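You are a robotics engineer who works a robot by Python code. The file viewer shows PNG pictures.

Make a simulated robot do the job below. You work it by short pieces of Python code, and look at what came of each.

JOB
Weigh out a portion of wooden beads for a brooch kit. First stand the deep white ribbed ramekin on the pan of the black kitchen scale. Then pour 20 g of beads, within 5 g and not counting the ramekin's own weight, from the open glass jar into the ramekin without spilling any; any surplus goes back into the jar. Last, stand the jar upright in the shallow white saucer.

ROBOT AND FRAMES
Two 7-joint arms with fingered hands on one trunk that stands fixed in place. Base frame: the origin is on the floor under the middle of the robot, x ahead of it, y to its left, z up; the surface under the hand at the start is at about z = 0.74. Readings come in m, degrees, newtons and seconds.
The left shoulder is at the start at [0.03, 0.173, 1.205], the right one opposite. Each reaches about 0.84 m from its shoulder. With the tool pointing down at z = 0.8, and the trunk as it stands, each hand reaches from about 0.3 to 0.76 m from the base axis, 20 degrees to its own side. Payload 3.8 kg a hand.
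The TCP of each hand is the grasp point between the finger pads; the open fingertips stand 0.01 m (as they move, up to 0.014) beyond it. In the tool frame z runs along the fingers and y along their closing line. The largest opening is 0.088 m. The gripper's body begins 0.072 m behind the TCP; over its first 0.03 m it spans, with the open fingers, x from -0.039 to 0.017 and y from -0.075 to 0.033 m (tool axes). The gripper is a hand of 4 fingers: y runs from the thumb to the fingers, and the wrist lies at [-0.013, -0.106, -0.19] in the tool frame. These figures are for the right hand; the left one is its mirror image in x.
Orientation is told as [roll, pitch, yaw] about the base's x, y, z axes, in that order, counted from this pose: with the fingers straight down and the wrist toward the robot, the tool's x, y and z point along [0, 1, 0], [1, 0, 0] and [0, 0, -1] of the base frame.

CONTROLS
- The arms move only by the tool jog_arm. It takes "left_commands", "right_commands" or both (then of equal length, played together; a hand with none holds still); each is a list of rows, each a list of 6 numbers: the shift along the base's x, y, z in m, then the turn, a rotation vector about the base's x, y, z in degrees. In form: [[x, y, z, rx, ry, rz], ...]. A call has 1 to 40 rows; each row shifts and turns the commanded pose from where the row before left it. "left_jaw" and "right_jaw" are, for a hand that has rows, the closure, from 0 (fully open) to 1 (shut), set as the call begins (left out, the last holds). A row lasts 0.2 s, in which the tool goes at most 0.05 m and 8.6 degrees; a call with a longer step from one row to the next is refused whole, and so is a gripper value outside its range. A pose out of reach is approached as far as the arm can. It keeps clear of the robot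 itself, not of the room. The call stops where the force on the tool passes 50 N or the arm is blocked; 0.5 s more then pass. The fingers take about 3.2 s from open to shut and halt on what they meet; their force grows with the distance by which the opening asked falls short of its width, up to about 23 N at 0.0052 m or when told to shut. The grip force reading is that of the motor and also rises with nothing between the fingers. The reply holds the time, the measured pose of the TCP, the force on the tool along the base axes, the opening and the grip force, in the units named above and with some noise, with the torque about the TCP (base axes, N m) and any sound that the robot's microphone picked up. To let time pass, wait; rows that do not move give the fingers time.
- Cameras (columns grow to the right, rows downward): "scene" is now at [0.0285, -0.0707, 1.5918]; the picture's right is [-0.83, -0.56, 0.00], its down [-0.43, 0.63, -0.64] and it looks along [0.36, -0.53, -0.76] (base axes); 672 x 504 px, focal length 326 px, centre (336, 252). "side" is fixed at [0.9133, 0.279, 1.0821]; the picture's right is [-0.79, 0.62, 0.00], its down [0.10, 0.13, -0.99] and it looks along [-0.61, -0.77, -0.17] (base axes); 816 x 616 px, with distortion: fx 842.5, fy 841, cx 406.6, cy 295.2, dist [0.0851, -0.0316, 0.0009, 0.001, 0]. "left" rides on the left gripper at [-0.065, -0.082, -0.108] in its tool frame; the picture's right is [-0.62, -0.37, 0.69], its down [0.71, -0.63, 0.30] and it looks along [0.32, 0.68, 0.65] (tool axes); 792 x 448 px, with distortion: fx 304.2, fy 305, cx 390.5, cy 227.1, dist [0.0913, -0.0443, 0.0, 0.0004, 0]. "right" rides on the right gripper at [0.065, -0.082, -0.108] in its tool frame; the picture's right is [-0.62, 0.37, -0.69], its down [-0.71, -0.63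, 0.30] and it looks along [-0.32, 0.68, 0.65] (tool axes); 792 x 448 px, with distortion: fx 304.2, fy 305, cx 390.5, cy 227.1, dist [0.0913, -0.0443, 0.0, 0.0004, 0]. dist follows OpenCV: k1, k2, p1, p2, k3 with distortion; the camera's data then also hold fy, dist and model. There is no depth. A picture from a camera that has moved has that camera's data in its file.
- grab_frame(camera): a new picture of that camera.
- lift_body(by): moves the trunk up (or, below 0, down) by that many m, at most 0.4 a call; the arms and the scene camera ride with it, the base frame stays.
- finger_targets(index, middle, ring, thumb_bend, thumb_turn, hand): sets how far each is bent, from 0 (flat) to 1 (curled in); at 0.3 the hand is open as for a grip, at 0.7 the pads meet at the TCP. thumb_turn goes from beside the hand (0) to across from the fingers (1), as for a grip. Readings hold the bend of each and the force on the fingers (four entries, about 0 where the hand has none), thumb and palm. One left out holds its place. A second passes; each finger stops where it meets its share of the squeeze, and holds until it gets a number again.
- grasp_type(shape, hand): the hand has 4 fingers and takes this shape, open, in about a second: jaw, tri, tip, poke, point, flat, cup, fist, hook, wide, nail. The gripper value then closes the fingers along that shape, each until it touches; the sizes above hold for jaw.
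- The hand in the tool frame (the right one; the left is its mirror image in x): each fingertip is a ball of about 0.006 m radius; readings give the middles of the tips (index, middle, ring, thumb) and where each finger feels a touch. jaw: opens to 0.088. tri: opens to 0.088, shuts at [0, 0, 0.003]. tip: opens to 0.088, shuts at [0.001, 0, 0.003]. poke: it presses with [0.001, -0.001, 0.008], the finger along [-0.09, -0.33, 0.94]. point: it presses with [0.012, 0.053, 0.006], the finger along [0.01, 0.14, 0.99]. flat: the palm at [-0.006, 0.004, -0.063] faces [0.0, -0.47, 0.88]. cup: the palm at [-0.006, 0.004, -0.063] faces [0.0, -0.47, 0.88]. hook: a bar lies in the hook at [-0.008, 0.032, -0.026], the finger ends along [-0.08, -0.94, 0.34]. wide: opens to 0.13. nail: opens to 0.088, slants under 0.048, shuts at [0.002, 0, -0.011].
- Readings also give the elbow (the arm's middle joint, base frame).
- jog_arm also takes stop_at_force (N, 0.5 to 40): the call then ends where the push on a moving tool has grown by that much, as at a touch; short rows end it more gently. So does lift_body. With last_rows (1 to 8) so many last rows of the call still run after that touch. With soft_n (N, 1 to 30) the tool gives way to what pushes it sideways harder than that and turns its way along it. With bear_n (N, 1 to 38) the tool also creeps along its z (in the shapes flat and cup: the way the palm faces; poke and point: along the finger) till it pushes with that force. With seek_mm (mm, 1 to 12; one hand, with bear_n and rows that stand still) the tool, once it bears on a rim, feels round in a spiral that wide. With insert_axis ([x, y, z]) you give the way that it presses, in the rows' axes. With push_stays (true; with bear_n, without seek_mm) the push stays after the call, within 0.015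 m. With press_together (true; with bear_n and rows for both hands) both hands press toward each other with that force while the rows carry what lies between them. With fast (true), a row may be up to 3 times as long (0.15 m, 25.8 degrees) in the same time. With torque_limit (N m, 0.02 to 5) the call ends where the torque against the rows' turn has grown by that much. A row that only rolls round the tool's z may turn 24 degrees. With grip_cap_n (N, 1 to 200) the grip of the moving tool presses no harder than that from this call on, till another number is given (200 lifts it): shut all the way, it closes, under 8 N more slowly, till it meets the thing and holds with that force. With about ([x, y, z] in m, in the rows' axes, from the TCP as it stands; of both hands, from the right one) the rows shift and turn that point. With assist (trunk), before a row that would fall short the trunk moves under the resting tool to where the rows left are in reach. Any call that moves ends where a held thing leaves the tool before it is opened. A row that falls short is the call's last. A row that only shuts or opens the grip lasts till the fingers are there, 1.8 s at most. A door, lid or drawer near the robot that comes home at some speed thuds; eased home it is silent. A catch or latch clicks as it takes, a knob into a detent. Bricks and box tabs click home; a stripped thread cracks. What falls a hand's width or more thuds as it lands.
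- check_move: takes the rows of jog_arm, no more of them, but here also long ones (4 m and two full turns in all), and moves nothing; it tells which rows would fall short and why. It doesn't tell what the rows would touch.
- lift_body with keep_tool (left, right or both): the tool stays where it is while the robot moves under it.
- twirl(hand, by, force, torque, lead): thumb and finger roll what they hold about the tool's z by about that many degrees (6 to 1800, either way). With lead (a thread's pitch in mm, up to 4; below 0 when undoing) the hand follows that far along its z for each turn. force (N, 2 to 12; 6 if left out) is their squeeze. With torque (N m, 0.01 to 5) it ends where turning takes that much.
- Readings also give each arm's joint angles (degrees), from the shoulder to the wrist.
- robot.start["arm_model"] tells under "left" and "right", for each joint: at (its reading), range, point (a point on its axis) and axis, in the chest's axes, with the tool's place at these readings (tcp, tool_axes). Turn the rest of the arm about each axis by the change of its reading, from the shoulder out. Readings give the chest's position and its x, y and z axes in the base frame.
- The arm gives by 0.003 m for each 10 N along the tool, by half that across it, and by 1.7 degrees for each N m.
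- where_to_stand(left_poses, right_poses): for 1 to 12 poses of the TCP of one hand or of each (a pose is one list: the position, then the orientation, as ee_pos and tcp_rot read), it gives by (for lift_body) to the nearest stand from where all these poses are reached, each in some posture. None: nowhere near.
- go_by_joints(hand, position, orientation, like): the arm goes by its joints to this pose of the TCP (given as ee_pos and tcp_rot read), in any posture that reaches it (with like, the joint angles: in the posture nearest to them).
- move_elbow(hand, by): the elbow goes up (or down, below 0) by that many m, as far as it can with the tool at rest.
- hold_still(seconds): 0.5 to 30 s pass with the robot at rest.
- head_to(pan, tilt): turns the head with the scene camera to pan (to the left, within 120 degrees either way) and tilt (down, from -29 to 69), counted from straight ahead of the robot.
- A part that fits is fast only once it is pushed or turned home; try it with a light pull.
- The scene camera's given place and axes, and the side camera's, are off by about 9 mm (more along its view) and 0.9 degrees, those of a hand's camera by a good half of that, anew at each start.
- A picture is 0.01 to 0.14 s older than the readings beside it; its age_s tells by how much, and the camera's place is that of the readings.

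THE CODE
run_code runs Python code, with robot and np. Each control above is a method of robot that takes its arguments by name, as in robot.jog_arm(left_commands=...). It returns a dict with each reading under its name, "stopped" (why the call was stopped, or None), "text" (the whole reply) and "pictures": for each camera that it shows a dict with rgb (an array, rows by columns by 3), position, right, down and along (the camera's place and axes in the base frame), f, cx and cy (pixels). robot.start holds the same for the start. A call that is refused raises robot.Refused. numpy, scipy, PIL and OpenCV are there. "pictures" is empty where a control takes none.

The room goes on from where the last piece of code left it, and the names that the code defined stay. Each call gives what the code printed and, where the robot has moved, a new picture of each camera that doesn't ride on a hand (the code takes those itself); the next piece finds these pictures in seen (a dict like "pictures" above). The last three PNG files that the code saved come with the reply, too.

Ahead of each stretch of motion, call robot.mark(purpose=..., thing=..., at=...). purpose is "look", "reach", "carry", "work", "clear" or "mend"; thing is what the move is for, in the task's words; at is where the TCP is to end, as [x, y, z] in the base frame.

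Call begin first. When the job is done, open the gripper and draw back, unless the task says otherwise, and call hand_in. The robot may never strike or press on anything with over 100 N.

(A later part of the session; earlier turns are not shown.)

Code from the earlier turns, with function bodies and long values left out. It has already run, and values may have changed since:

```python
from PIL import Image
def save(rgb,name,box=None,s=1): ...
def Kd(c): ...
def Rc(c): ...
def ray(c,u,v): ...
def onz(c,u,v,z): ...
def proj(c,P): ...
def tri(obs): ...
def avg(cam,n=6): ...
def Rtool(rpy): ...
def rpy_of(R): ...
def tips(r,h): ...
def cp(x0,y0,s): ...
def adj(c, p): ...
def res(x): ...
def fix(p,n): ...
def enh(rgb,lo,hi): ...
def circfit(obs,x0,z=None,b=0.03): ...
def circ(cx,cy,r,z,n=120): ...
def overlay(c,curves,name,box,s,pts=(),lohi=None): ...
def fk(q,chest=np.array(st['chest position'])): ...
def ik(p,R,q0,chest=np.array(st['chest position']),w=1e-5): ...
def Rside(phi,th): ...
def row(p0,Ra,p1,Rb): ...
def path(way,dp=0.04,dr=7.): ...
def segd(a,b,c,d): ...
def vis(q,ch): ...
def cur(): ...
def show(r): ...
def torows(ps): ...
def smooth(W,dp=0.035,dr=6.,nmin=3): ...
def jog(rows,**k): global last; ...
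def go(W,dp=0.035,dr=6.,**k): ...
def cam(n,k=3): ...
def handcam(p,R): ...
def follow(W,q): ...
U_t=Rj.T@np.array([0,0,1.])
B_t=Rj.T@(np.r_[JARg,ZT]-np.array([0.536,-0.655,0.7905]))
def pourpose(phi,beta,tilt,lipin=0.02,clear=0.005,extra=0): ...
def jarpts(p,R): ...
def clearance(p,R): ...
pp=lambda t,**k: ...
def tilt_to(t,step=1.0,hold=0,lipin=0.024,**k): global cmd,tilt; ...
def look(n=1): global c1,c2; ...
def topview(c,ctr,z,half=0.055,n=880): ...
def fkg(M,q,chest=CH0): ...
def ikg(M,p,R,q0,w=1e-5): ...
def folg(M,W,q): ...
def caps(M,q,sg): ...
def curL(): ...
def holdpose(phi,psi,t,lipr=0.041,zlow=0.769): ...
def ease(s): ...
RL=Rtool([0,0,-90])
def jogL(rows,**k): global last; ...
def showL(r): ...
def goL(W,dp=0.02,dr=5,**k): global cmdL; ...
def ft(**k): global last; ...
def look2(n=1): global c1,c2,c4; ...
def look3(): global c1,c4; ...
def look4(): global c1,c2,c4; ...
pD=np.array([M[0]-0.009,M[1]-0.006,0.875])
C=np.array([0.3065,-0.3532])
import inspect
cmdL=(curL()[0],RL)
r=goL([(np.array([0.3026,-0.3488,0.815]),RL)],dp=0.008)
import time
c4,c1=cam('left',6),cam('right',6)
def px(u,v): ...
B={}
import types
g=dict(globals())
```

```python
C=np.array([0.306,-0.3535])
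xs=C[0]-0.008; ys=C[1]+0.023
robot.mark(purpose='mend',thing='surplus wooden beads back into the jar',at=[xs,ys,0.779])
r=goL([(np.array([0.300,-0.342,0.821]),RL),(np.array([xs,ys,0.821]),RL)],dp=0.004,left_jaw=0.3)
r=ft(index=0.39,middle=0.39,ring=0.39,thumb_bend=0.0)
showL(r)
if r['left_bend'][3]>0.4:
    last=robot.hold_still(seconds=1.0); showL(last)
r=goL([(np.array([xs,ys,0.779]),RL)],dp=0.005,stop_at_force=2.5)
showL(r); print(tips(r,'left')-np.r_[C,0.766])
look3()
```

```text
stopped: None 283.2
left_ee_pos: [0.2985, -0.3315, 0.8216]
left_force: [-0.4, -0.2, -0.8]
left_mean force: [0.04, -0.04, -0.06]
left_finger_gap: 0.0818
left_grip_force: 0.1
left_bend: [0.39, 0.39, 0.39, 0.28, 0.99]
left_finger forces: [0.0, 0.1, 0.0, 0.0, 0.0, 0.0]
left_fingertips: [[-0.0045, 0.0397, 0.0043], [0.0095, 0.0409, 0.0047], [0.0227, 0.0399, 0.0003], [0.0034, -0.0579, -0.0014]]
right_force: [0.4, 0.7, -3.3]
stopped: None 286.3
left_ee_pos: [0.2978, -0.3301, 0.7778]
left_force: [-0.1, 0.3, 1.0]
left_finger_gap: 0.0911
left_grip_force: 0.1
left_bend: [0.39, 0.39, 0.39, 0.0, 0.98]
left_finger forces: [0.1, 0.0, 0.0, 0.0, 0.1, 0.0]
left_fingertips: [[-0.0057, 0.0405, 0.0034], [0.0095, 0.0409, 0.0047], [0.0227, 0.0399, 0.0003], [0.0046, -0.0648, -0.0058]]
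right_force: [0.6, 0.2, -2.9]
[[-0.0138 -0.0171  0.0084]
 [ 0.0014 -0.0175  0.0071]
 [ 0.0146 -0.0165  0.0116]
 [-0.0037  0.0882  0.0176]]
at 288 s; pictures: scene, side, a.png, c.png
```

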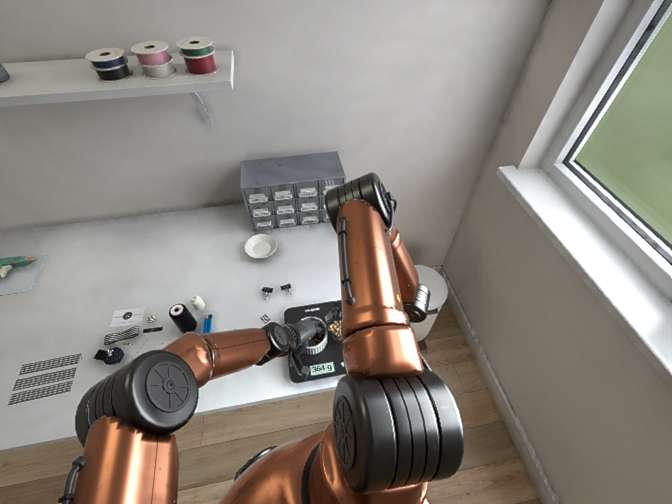

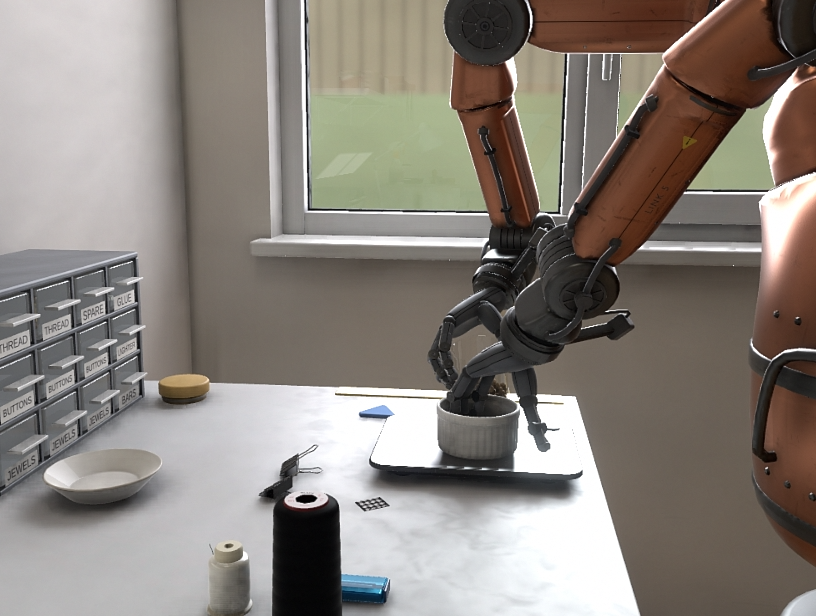

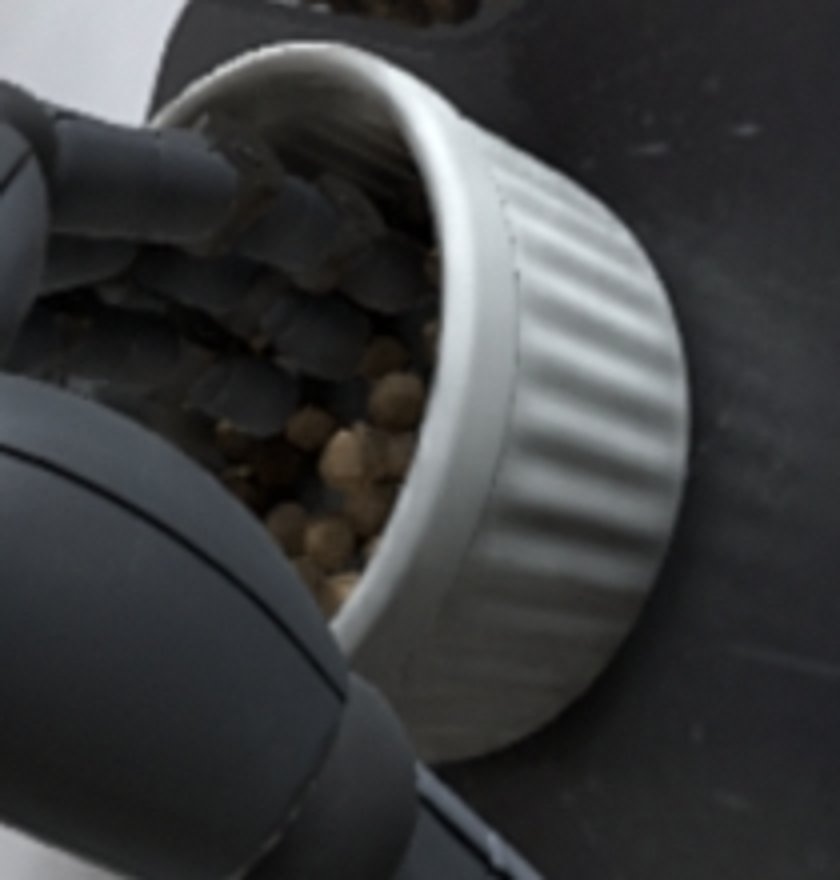

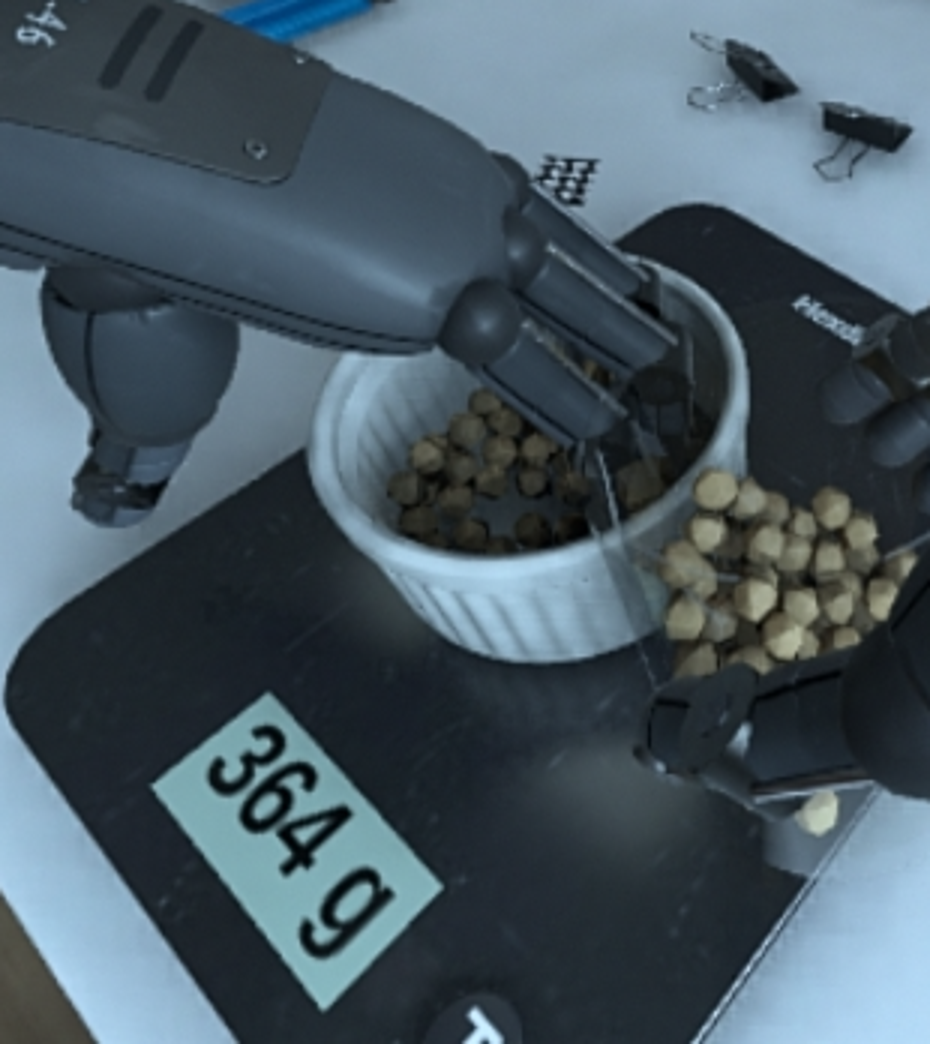

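```python
r=goL([(np.array([xs,ys,0.7805]),RL)],dp=0.005)
r=ft(index=0.70,middle=0.69,ring=0.69)
LOG=[]
def lg(r):
    LOG.append((r['clock'],r['left_bend'],r['left_fingertips'],r['left_ee_pos']))
    print(r['clock'],r['stopped'],r['left_bend'][:3],r['left_force'],np.round(r['left_ee_pos'],4),'\n',np.round((tips(r,'left')-np.r_[C,0.766])[:3]*1000,1).tolist())
lg(r)
last=robot.hold_still(seconds=1.5); lg(last)
look3()
```

```text
294.0 None [0.52, 0.51, 0.55] [-0.4, -0.6, 0.7] [ 0.2978 -0.3319  0.7798] 
 [[-14.5, -1.4, 7.7], [2.9, -3.4, 7.5], [16.7, -0.7, 11.5]]
295.9 None [0.69, 0.69, 0.69] [-0.6, 0.8, 1.0] [ 0.2979 -0.3319  0.7797] 
 [[-12.8, 15.9, 9.7], [1.5, 14.0, 10.2], [14.2, 15.1, 13.5]]
at 297 s; pictures: scene, side, a.png, c.png
```

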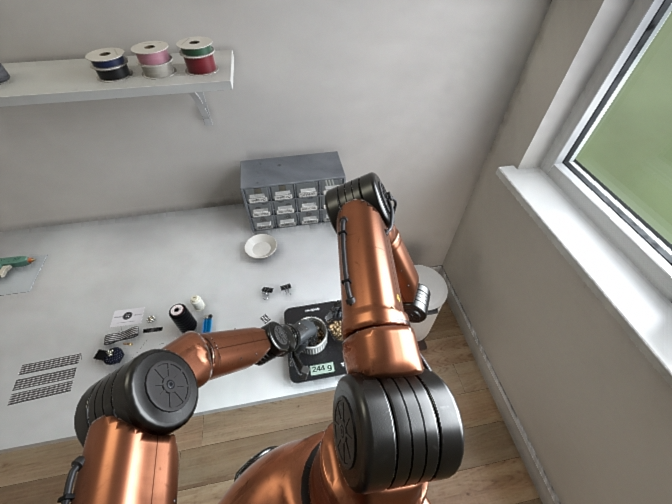

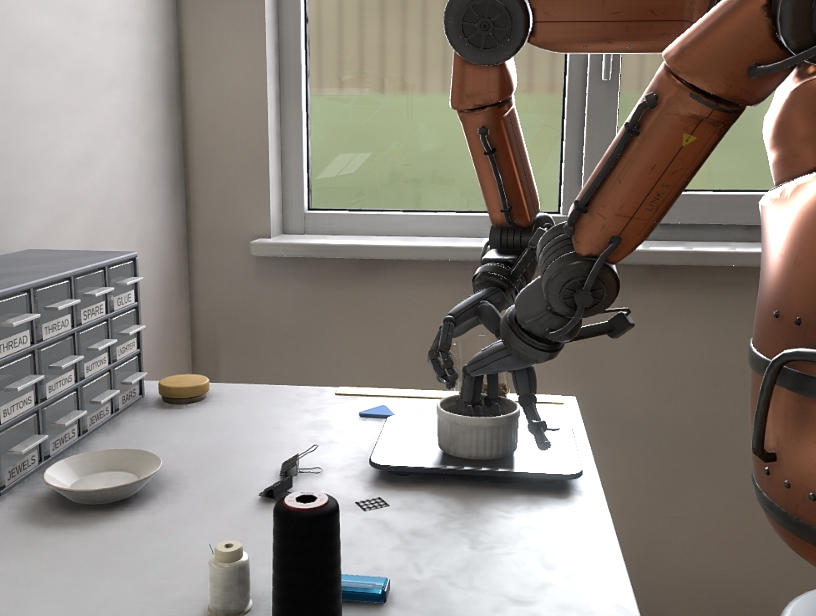

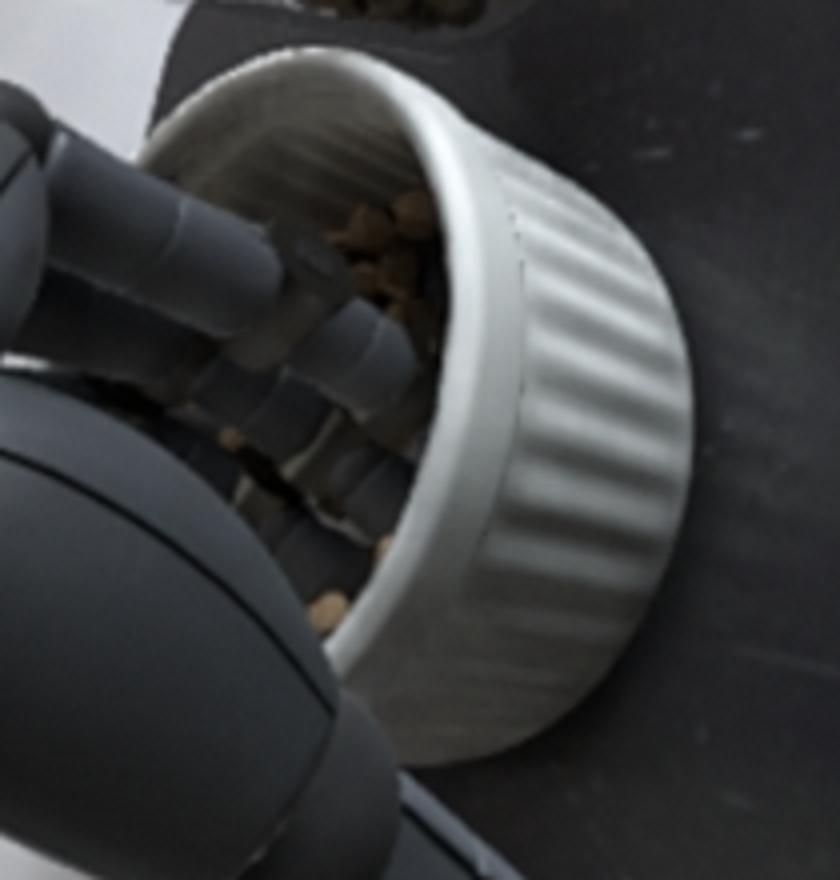

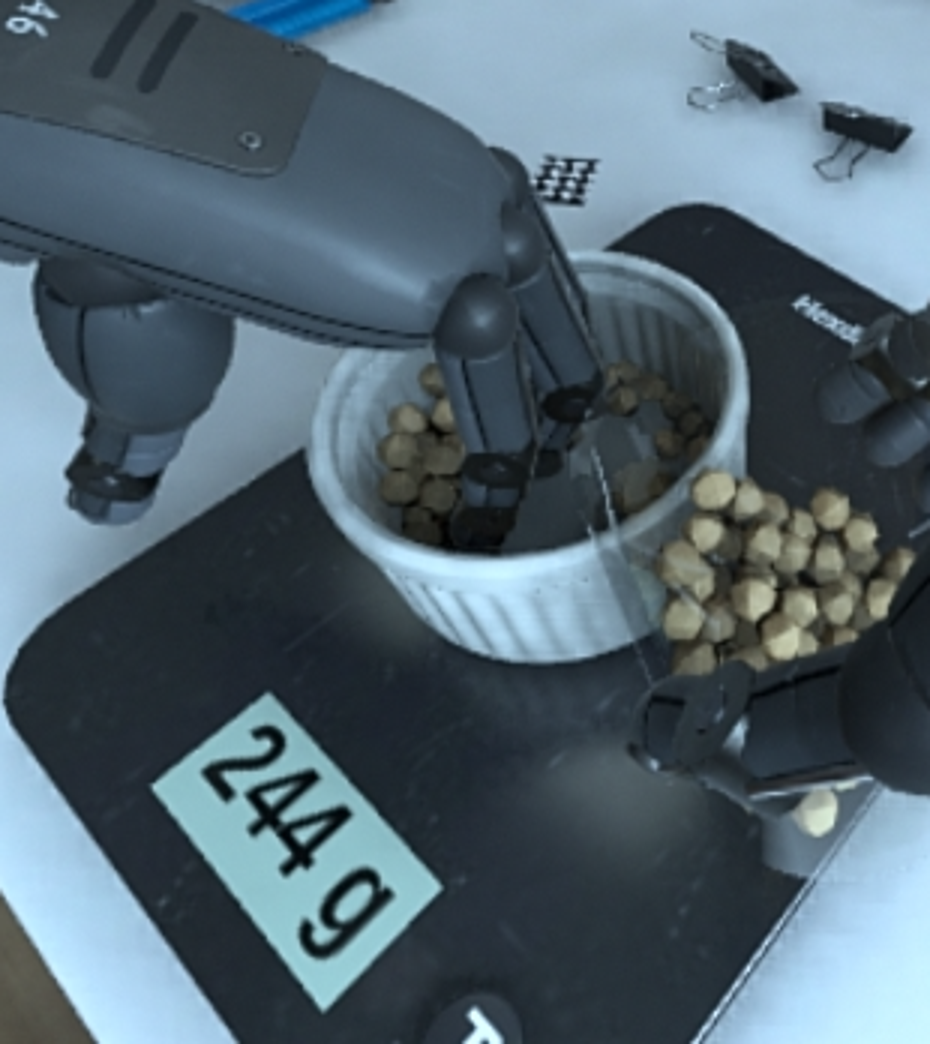

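```python
def step(b,dzmax=0.005,zt=0.0085):
    r=ft(index=b+0.012,middle=b,ring=b-0.005); lg(r)
    T=(tips(r,'left')-np.r_[C,0.766])[:3]
    dz=np.clip(T[:,2].min()-zt,0,dzmax)
    if dz>0.001:
        r=goL([(cmdL[0]-[0,0,dz],RL)],dp=0.005,stop_at_force=2.5); lg(r)
r=goL([(cmdL[0]-[0,0,0.002],RL)],dp=0.005); lg(r)
step(0.735); step(0.765)
look3()
```

```text
301.8 None [0.69, 0.69, 0.69] [-0.4, 0.1, 1.1] [ 0.2967 -0.3295  0.7783] 
 [[-14.0, 18.3, 8.3], [0.3, 16.4, 8.8], [13.0, 17.5, 12.1]]
303.0 None [0.71, 0.73, 0.73] [0.8, -0.9, -0.2] [ 0.2965 -0.3296  0.7781] 
 [[-14.2, 22.0, 10.1], [-0.4, 23.4, 13.1], [12.4, 24.2, 16.5]]
304.3 None [0.71, 0.73, 0.73] [-0.4, -1.2, 0.3] [ 0.2989 -0.3303  0.7747] 
 [[-11.8, 21.3, 6.7], [2.0, 22.7, 9.7], [14.8, 23.5, 13.1]]
305.9 None [0.74, 0.76, 0.76] [-0.3, -1.7, -0.9] [ 0.2985 -0.3305  0.7758] 
 [[-12.3, 23.9, 10.6], [2.2, 27.2, 14.9], [14.6, 26.6, 18.5]]
307.4 None [0.76, 0.76, 0.76] [0.2, -1.4, 0.3] [ 0.2977 -0.3307  0.7732] 
 [[-12.4, 27.9, 11.2], [1.4, 27.0, 12.3], [13.0, 27.5, 17.1]]
at 309 s; pictures: scene, side, a.png, c.png
```

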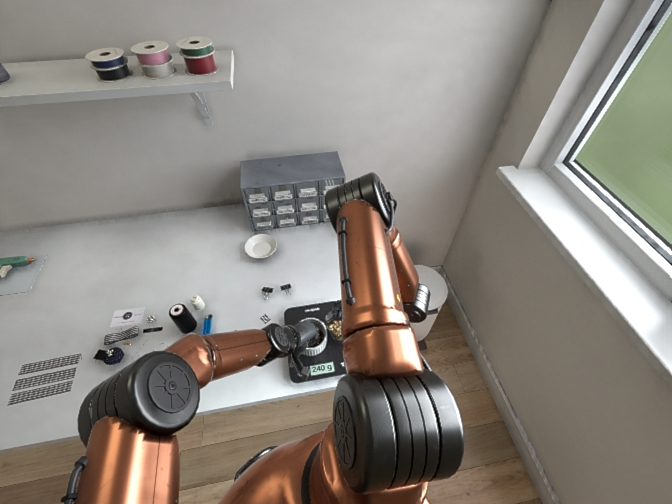

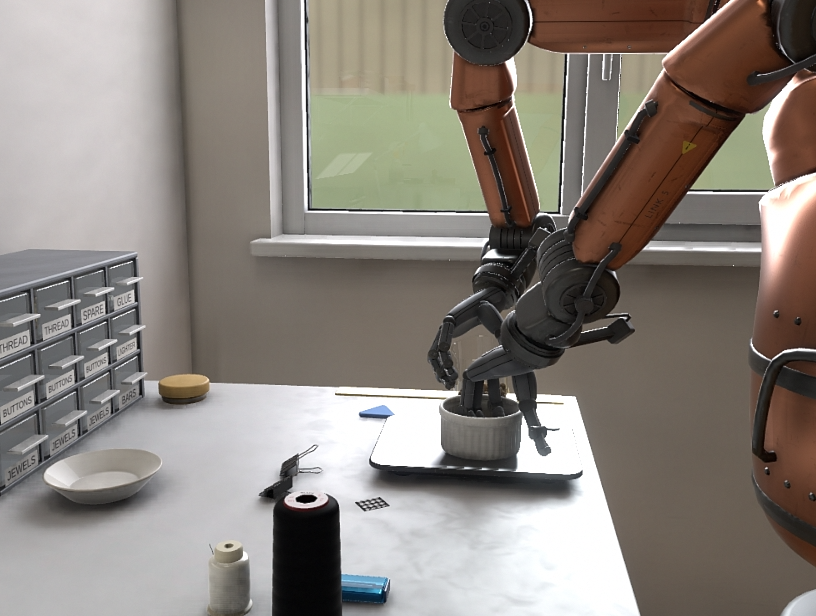

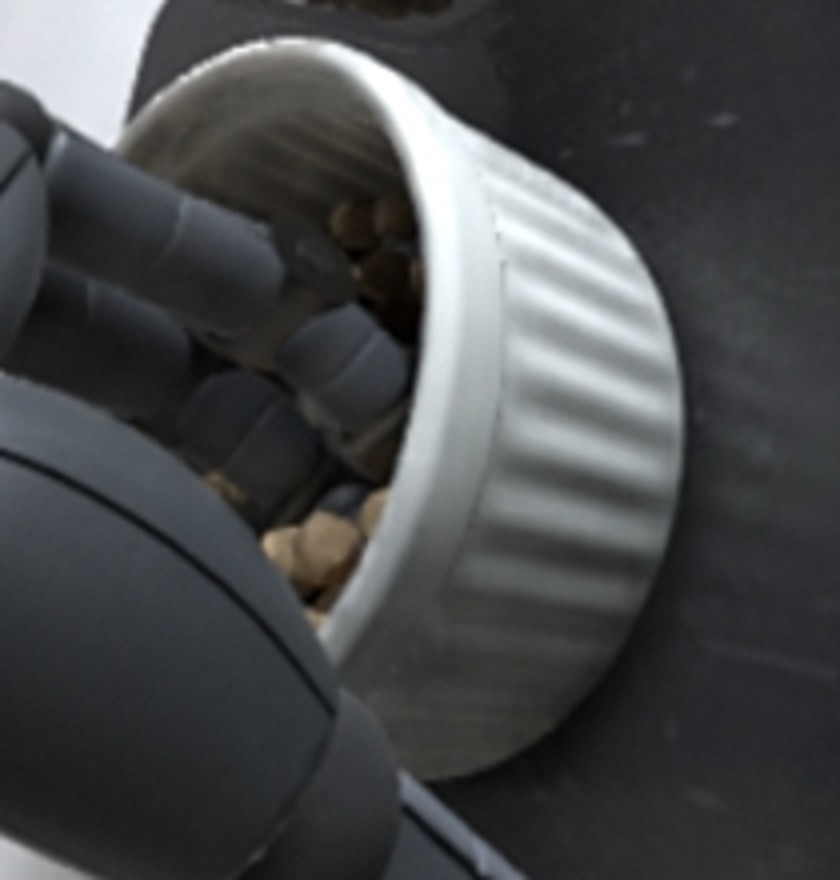

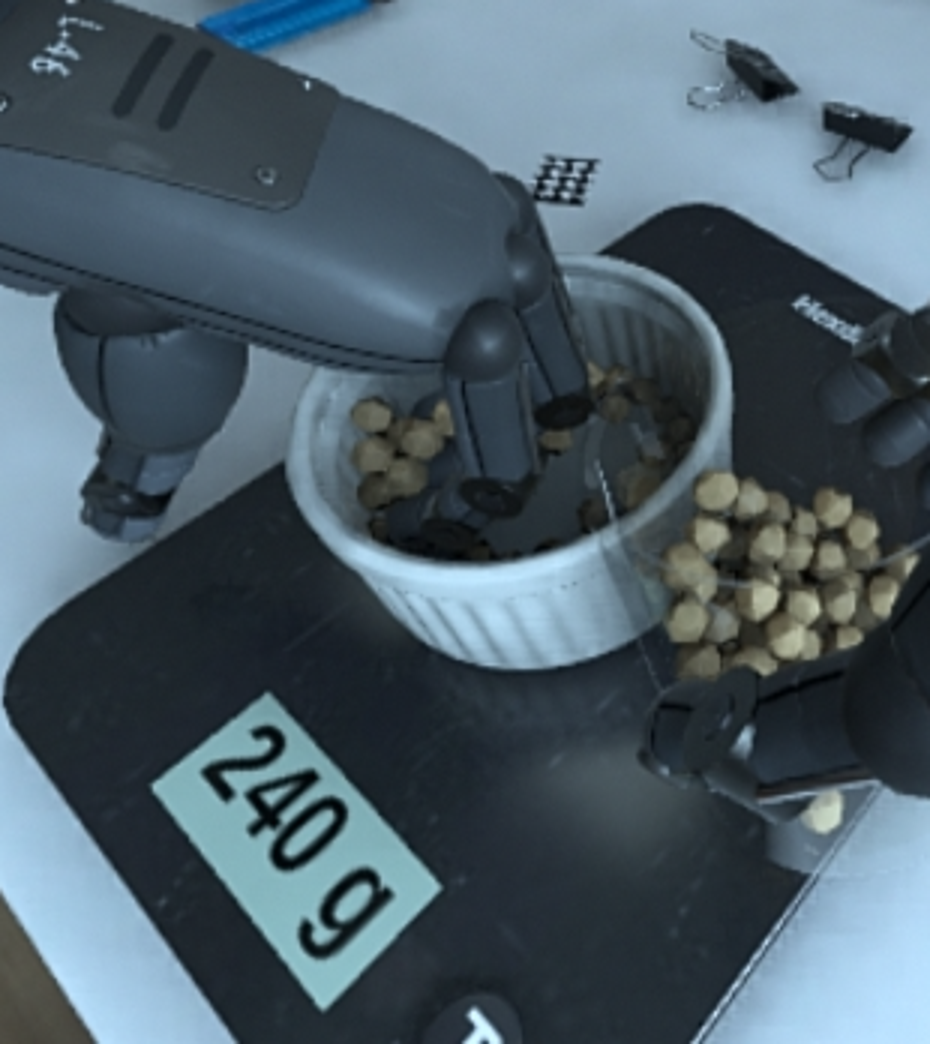

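```python
r=goL([(cmdL[0]-[0,0,0.003],RL)],dp=0.005,stop_at_force=2.5); lg(r)
step(0.79,0.004,0.009)
r=ft(index=0.83,middle=0.815,ring=0.81); lg(r)
look3()
```

```text
313.5 None [0.77, 0.76, 0.76] [0.1, 0.0, 1.0] [ 0.298  -0.3306  0.7691] 
 [[-12.9, 29.2, 8.4], [1.7, 27.1, 8.2], [13.3, 27.6, 13.0]]
315.0 None [0.79, 0.79, 0.78] [0.5, -1.0, 0.0] [ 0.2981 -0.3307  0.769 ] 
 [[-11.2, 32.5, 14.1], [0.4, 29.9, 15.0], [12.4, 29.3, 16.2]]
316.4 None [0.8, 0.79, 0.78] [0.0, -0.8, 0.1] [ 0.298  -0.3304  0.7651] 
 [[-9.9, 31.5, 10.2], [0.3, 30.2, 11.1], [12.3, 29.6, 12.3]]
318.1 None [0.82, 0.81, 0.81] [0.1, -0.8, -0.2] [ 0.2978 -0.3302  0.7649] 
 [[-10.2, 35.4, 16.3], [0.3, 32.5, 15.1], [11.9, 33.7, 17.8]]
at 320 s; pictures: scene, side, a.png, c.png
```

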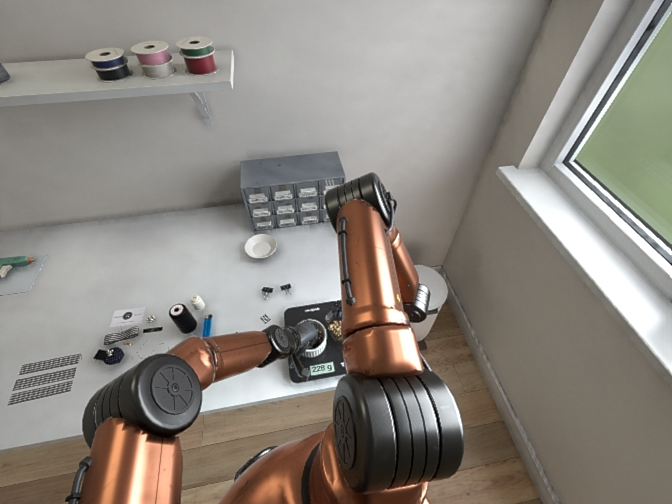

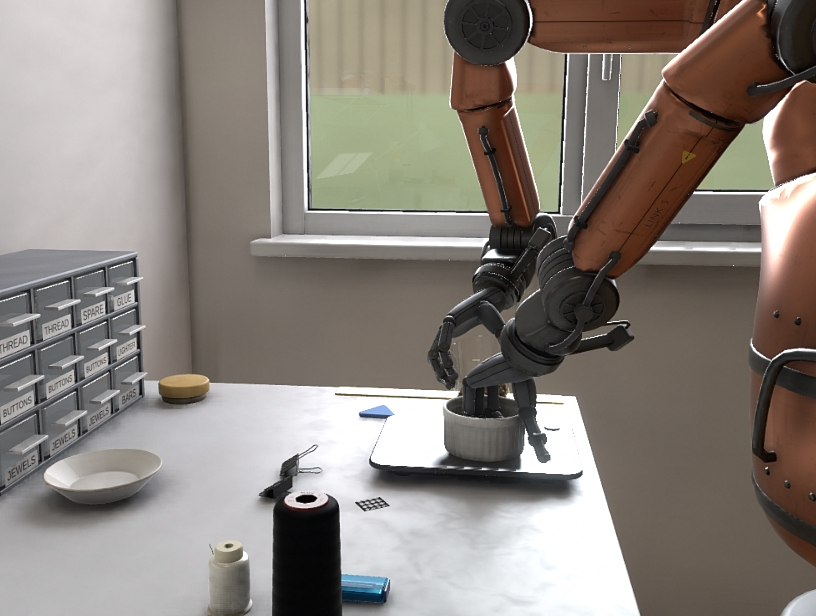

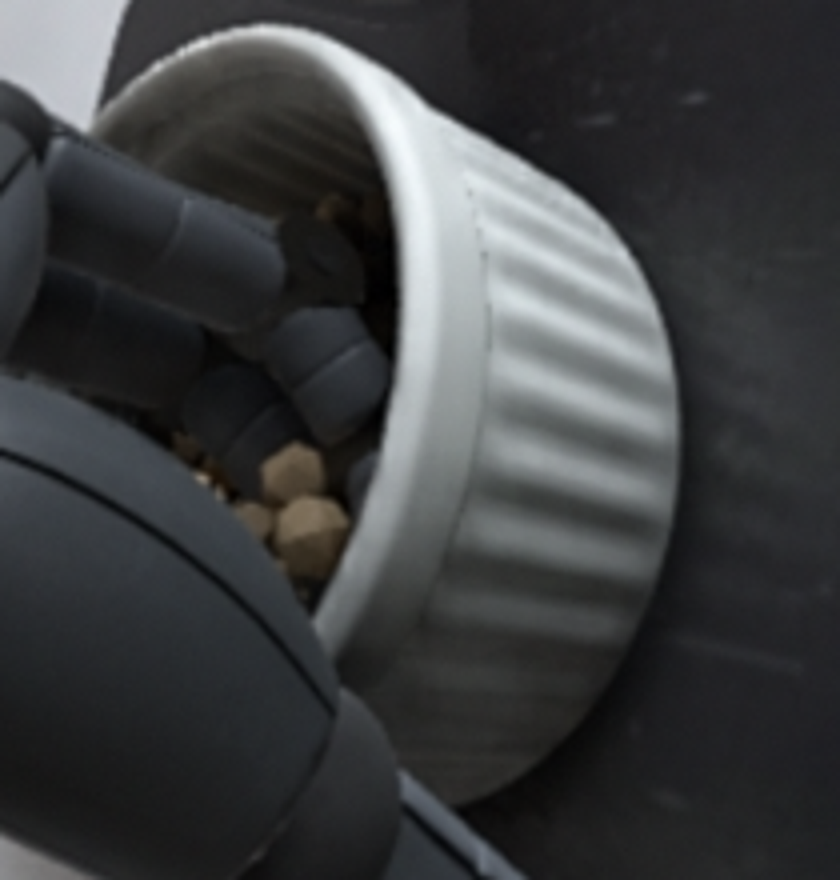

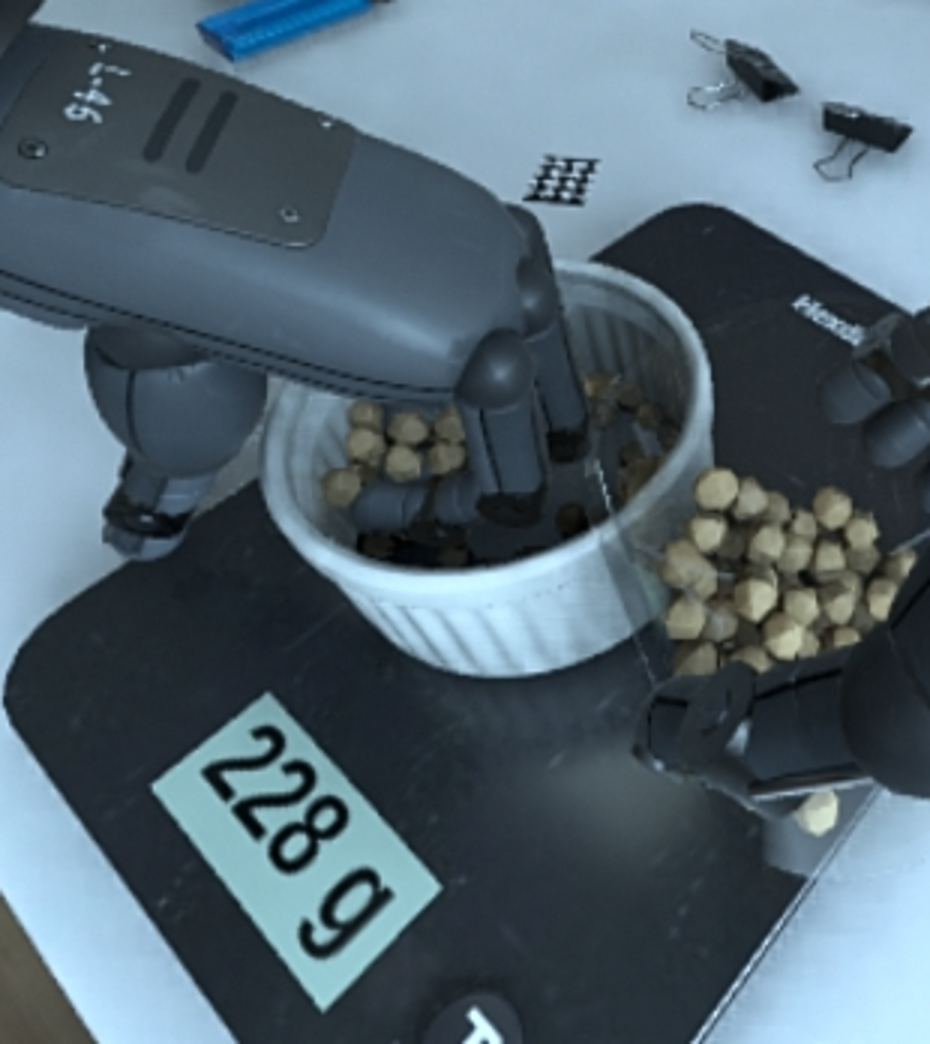

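```python
r=ft(index=0.855,middle=0.84,ring=0.84); lg(r)
robot.mark(purpose='mend',thing='surplus wooden beads back into the jar',at=[0.295,-0.342,0.812])
r=goL([(np.array([0.297,-0.336,0.772]),RL),(np.array([0.295,-0.342,0.790]),RL),(np.array([0.295,-0.342,0.812]),RL)],dp=0.004); lg(r)
time.sleep(1.0)
look3()
```

```text
324.1 None [0.85, 0.84, 0.84] [-1.0, -0.2, -0.8] [ 0.2978 -0.3302  0.7649] 
 [[-12.1, 37.3, 21.0], [0.0, 34.1, 20.0], [12.3, 36.2, 23.6]]
327.9 None [0.85, 0.84, 0.84] [-0.4, -0.4, -0.6] [ 0.2947 -0.3423  0.8099] 
 [[-15.3, 25.6, 65.7], [-3.1, 22.0, 65.0], [9.2, 24.1, 68.6]]
at 328 s; pictures: scene, side, a.png, c.png
```

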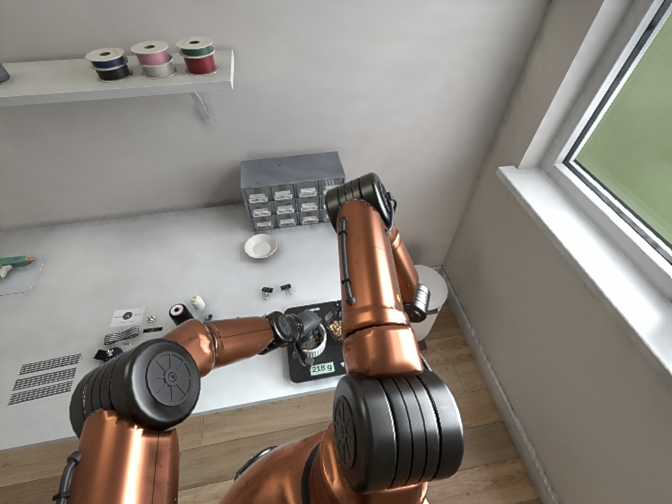

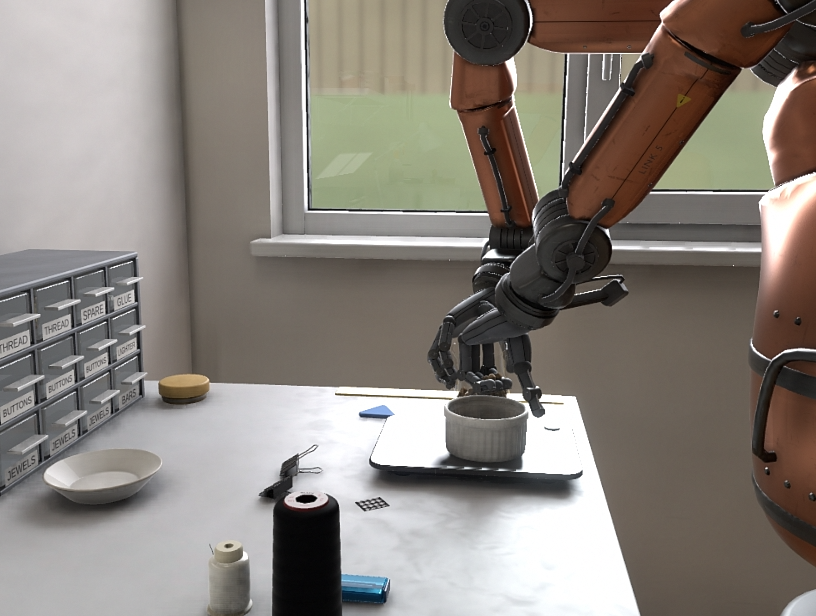

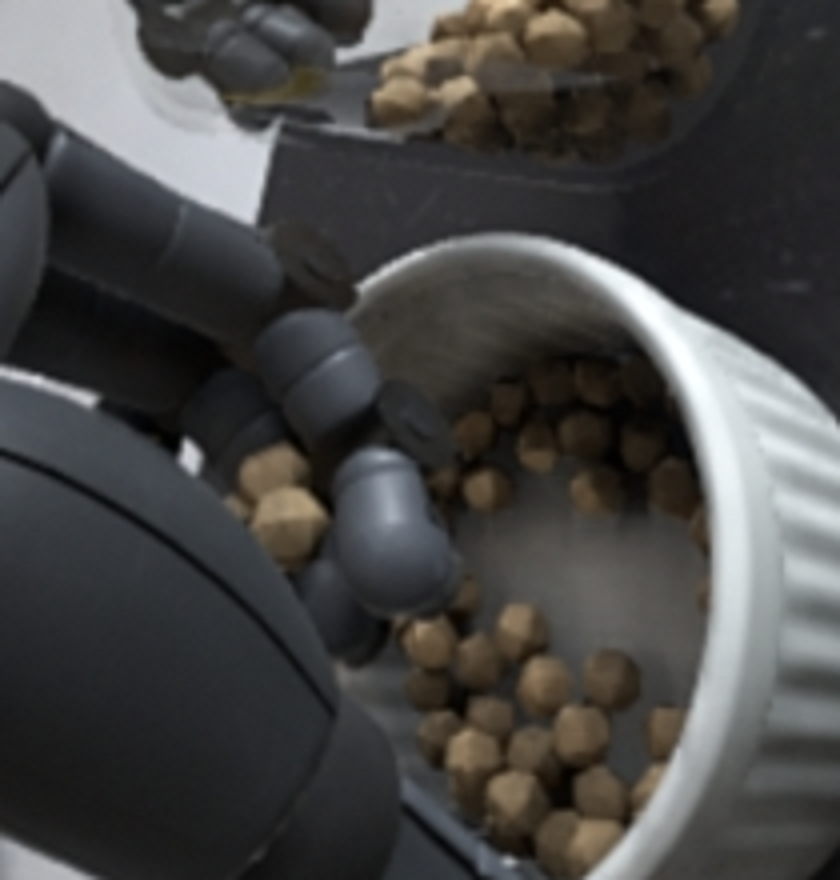

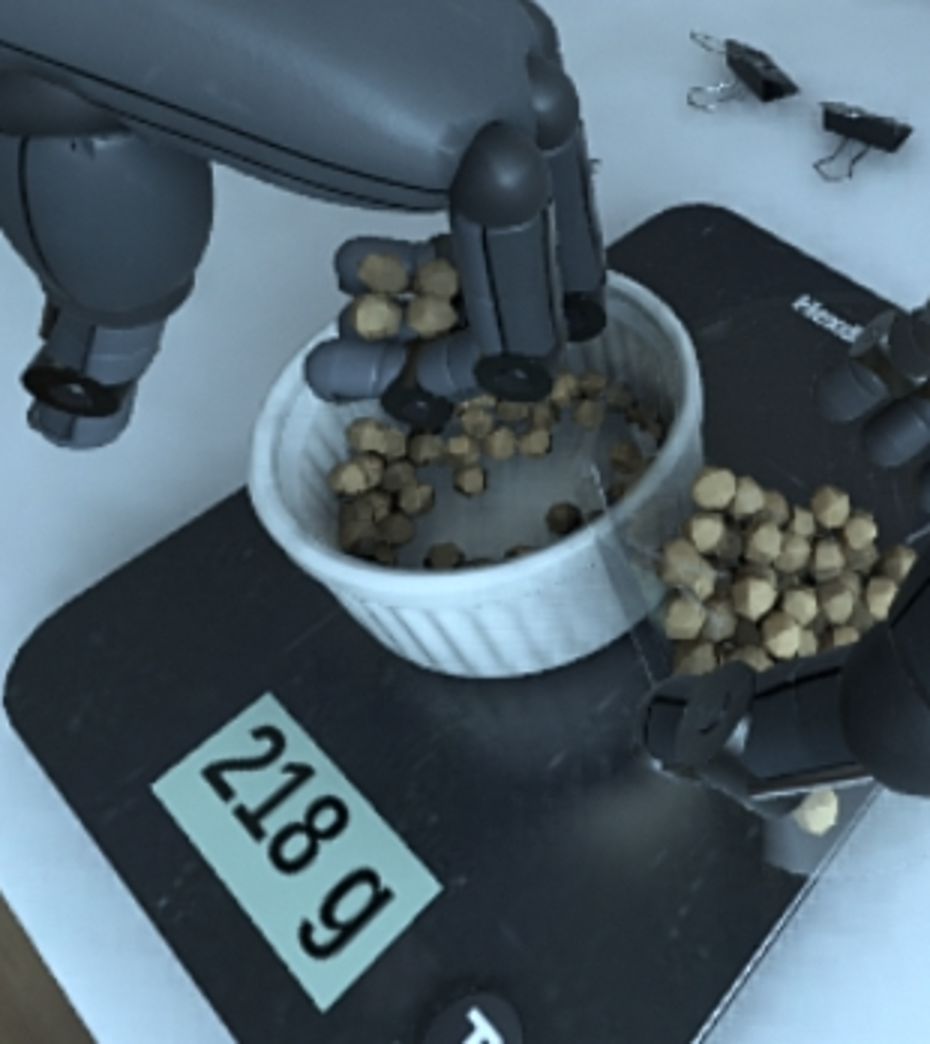

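```python
robot.mark(purpose='mend',thing='surplus wooden beads back into the jar',at=pD.tolist())
r=goL([(np.array([0.293,-0.353,0.858]),RL),(np.array([0.275,-0.378,0.875]),RL),(pD,RL)],dp=0.008); lg(r)
print(jarpts(*cur())[-1].mean(0))
look4()
```

```text
332.3 None [0.85, 0.84, 0.84] [-0.1, -0.4, -0.7] [ 0.2468 -0.4122  0.873 ] 
 [[-63.2, -44.3, 128.8], [-51.0, -47.9, 128.1], [-38.7, -45.8, 131.7]]
[ 0.2584 -0.405   0.8512]
at 332 s; pictures: scene, side, a.png, c.png, b.png
```

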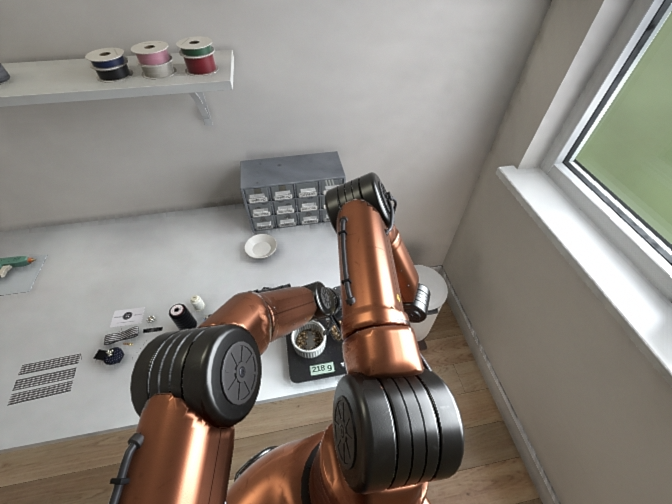

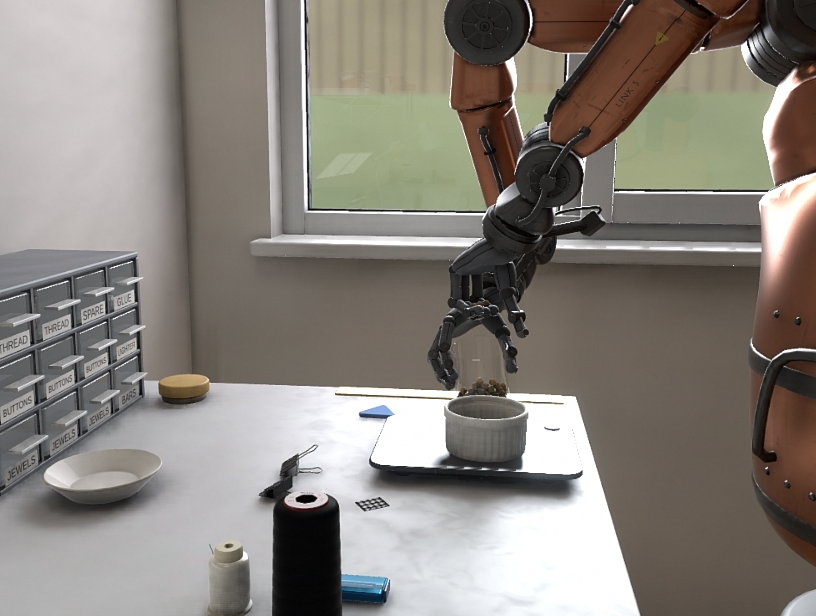

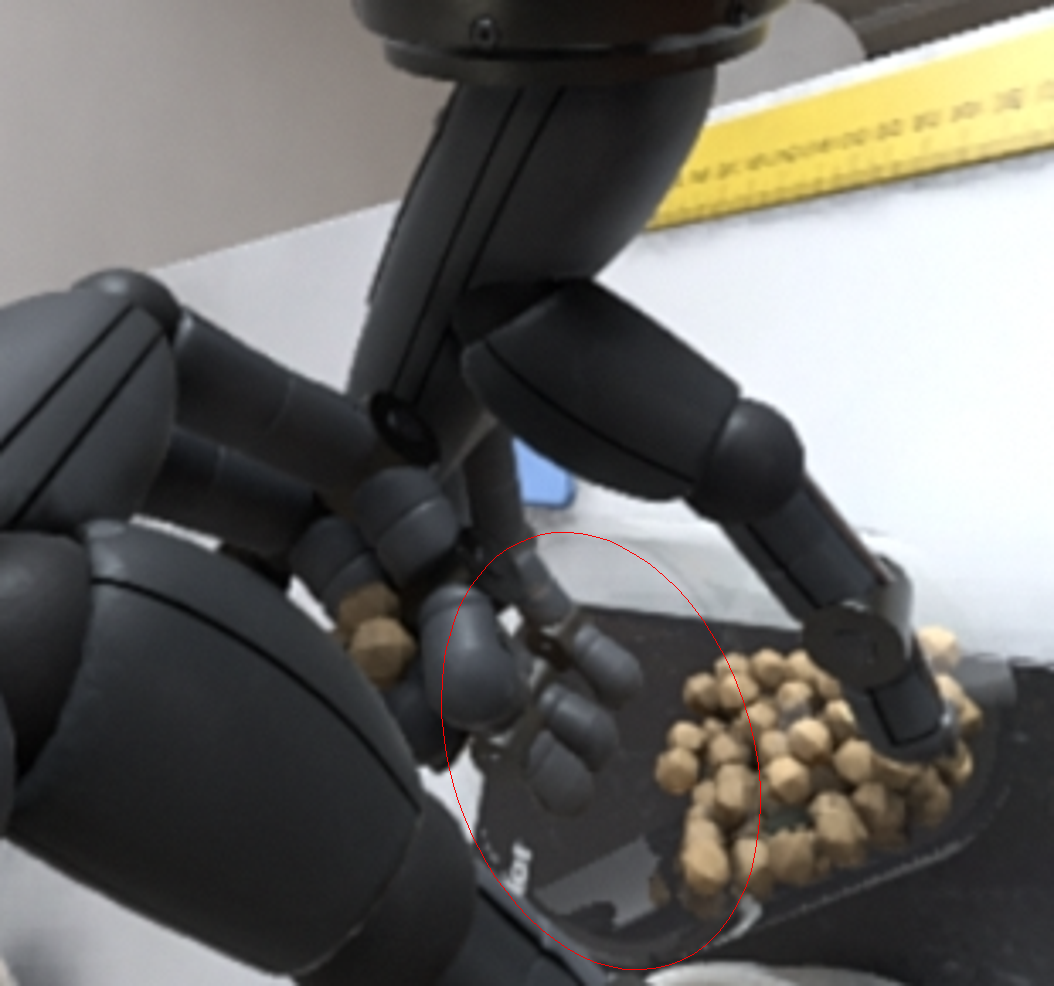

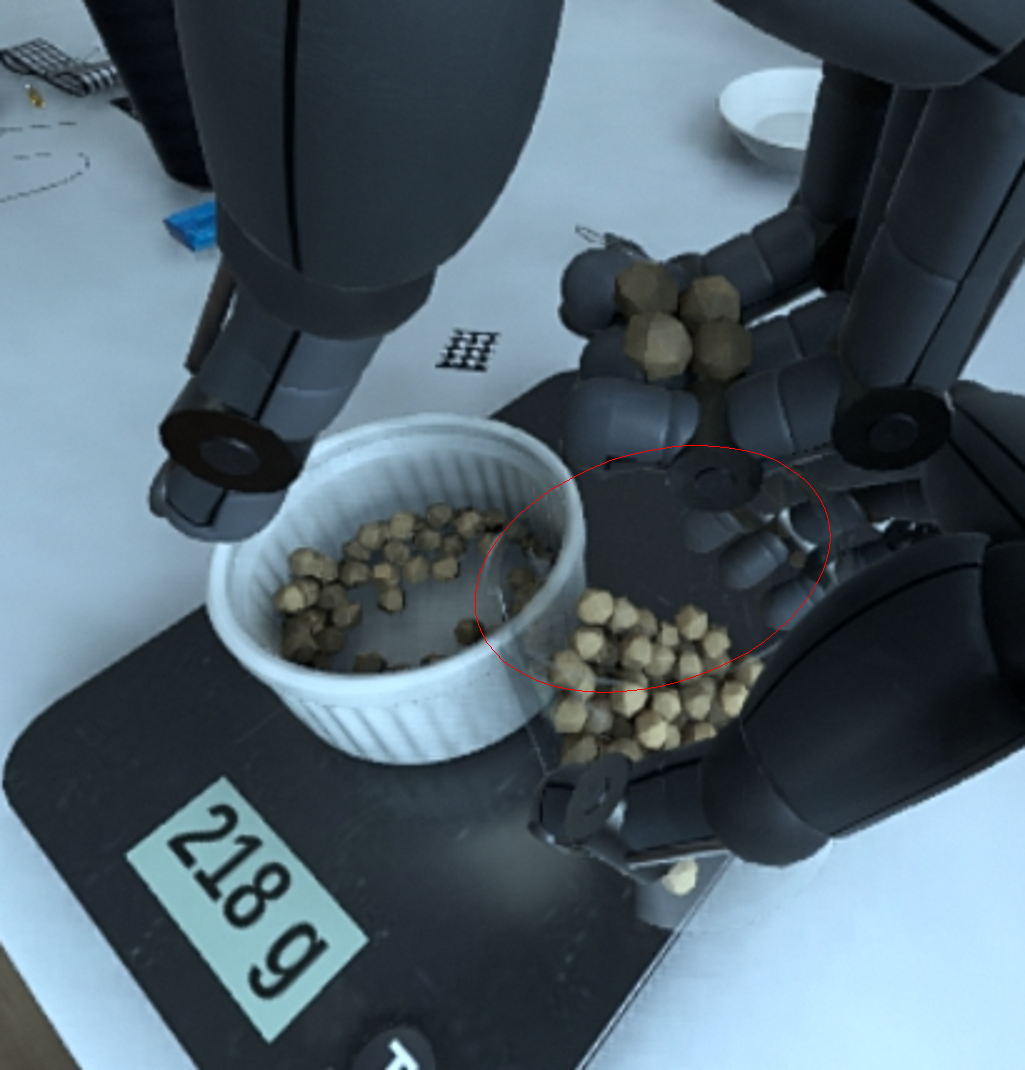

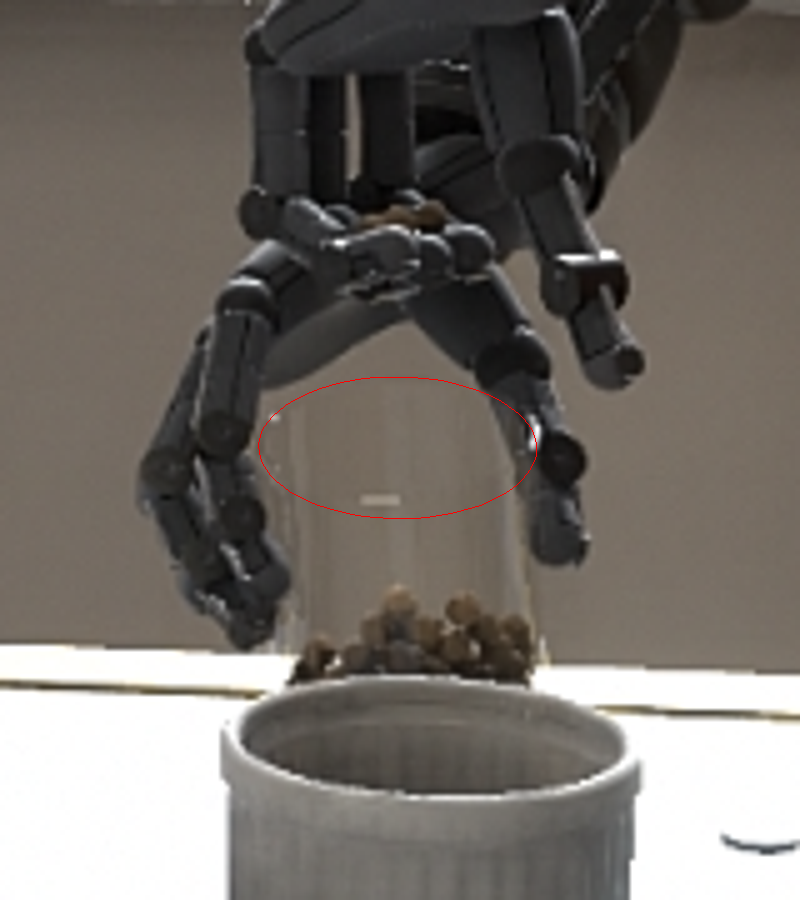

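```python
X,e=tri([(c4,250+940/3.4,110+650/3.4),(c1,110+682/2.5,20+877/2.5)])
p_,R_=cur(); Xt=R_.T@(X-p_)-B_t; h=Xt@U_t
print(X,e,'height in jar',h,'radial',np.linalg.norm(Xt-h*U_t))
robot.mark(purpose='mend',thing='surplus wooden beads back into the jar',at=pD.tolist())
r=ft(index=.70,middle=.69,ring=.70)
last=robot.hold_still(seconds=1.2); showL(last)
look4()
```

```text
[ 0.2225 -0.4082  0.7776] [array([-1.1,  0.5]), array([-0.1,  1.4])] height in jar -0.0004420507403514332 radial 0.022028035038389054
stopped: None 335.1
left_ee_pos: [0.2468, -0.4122, 0.873]
left_force: [0.3, 0.1, 0.4]
left_mean force: [0.11, -0.06, -0.12]
left_finger_gap: 0.0467
left_grip_force: 0.1
left_bend: [0.75, 0.7, 0.71, 0.0, 1.0]
left_finger forces: [0.0, 0.1, 0.1, 0.0, 0.0, 0.0]
left_fingertips: [[-0.0039, -0.0043, -0.0042], [0.0089, 0.0059, 0.0014], [0.0232, 0.0043, -0.0006], [0.0046, -0.0648, -0.0058]]
right_force: [0.4, -1.0, -1.7]
at 337 s; pictures: scene, side, a.png, c.png, b.png
```

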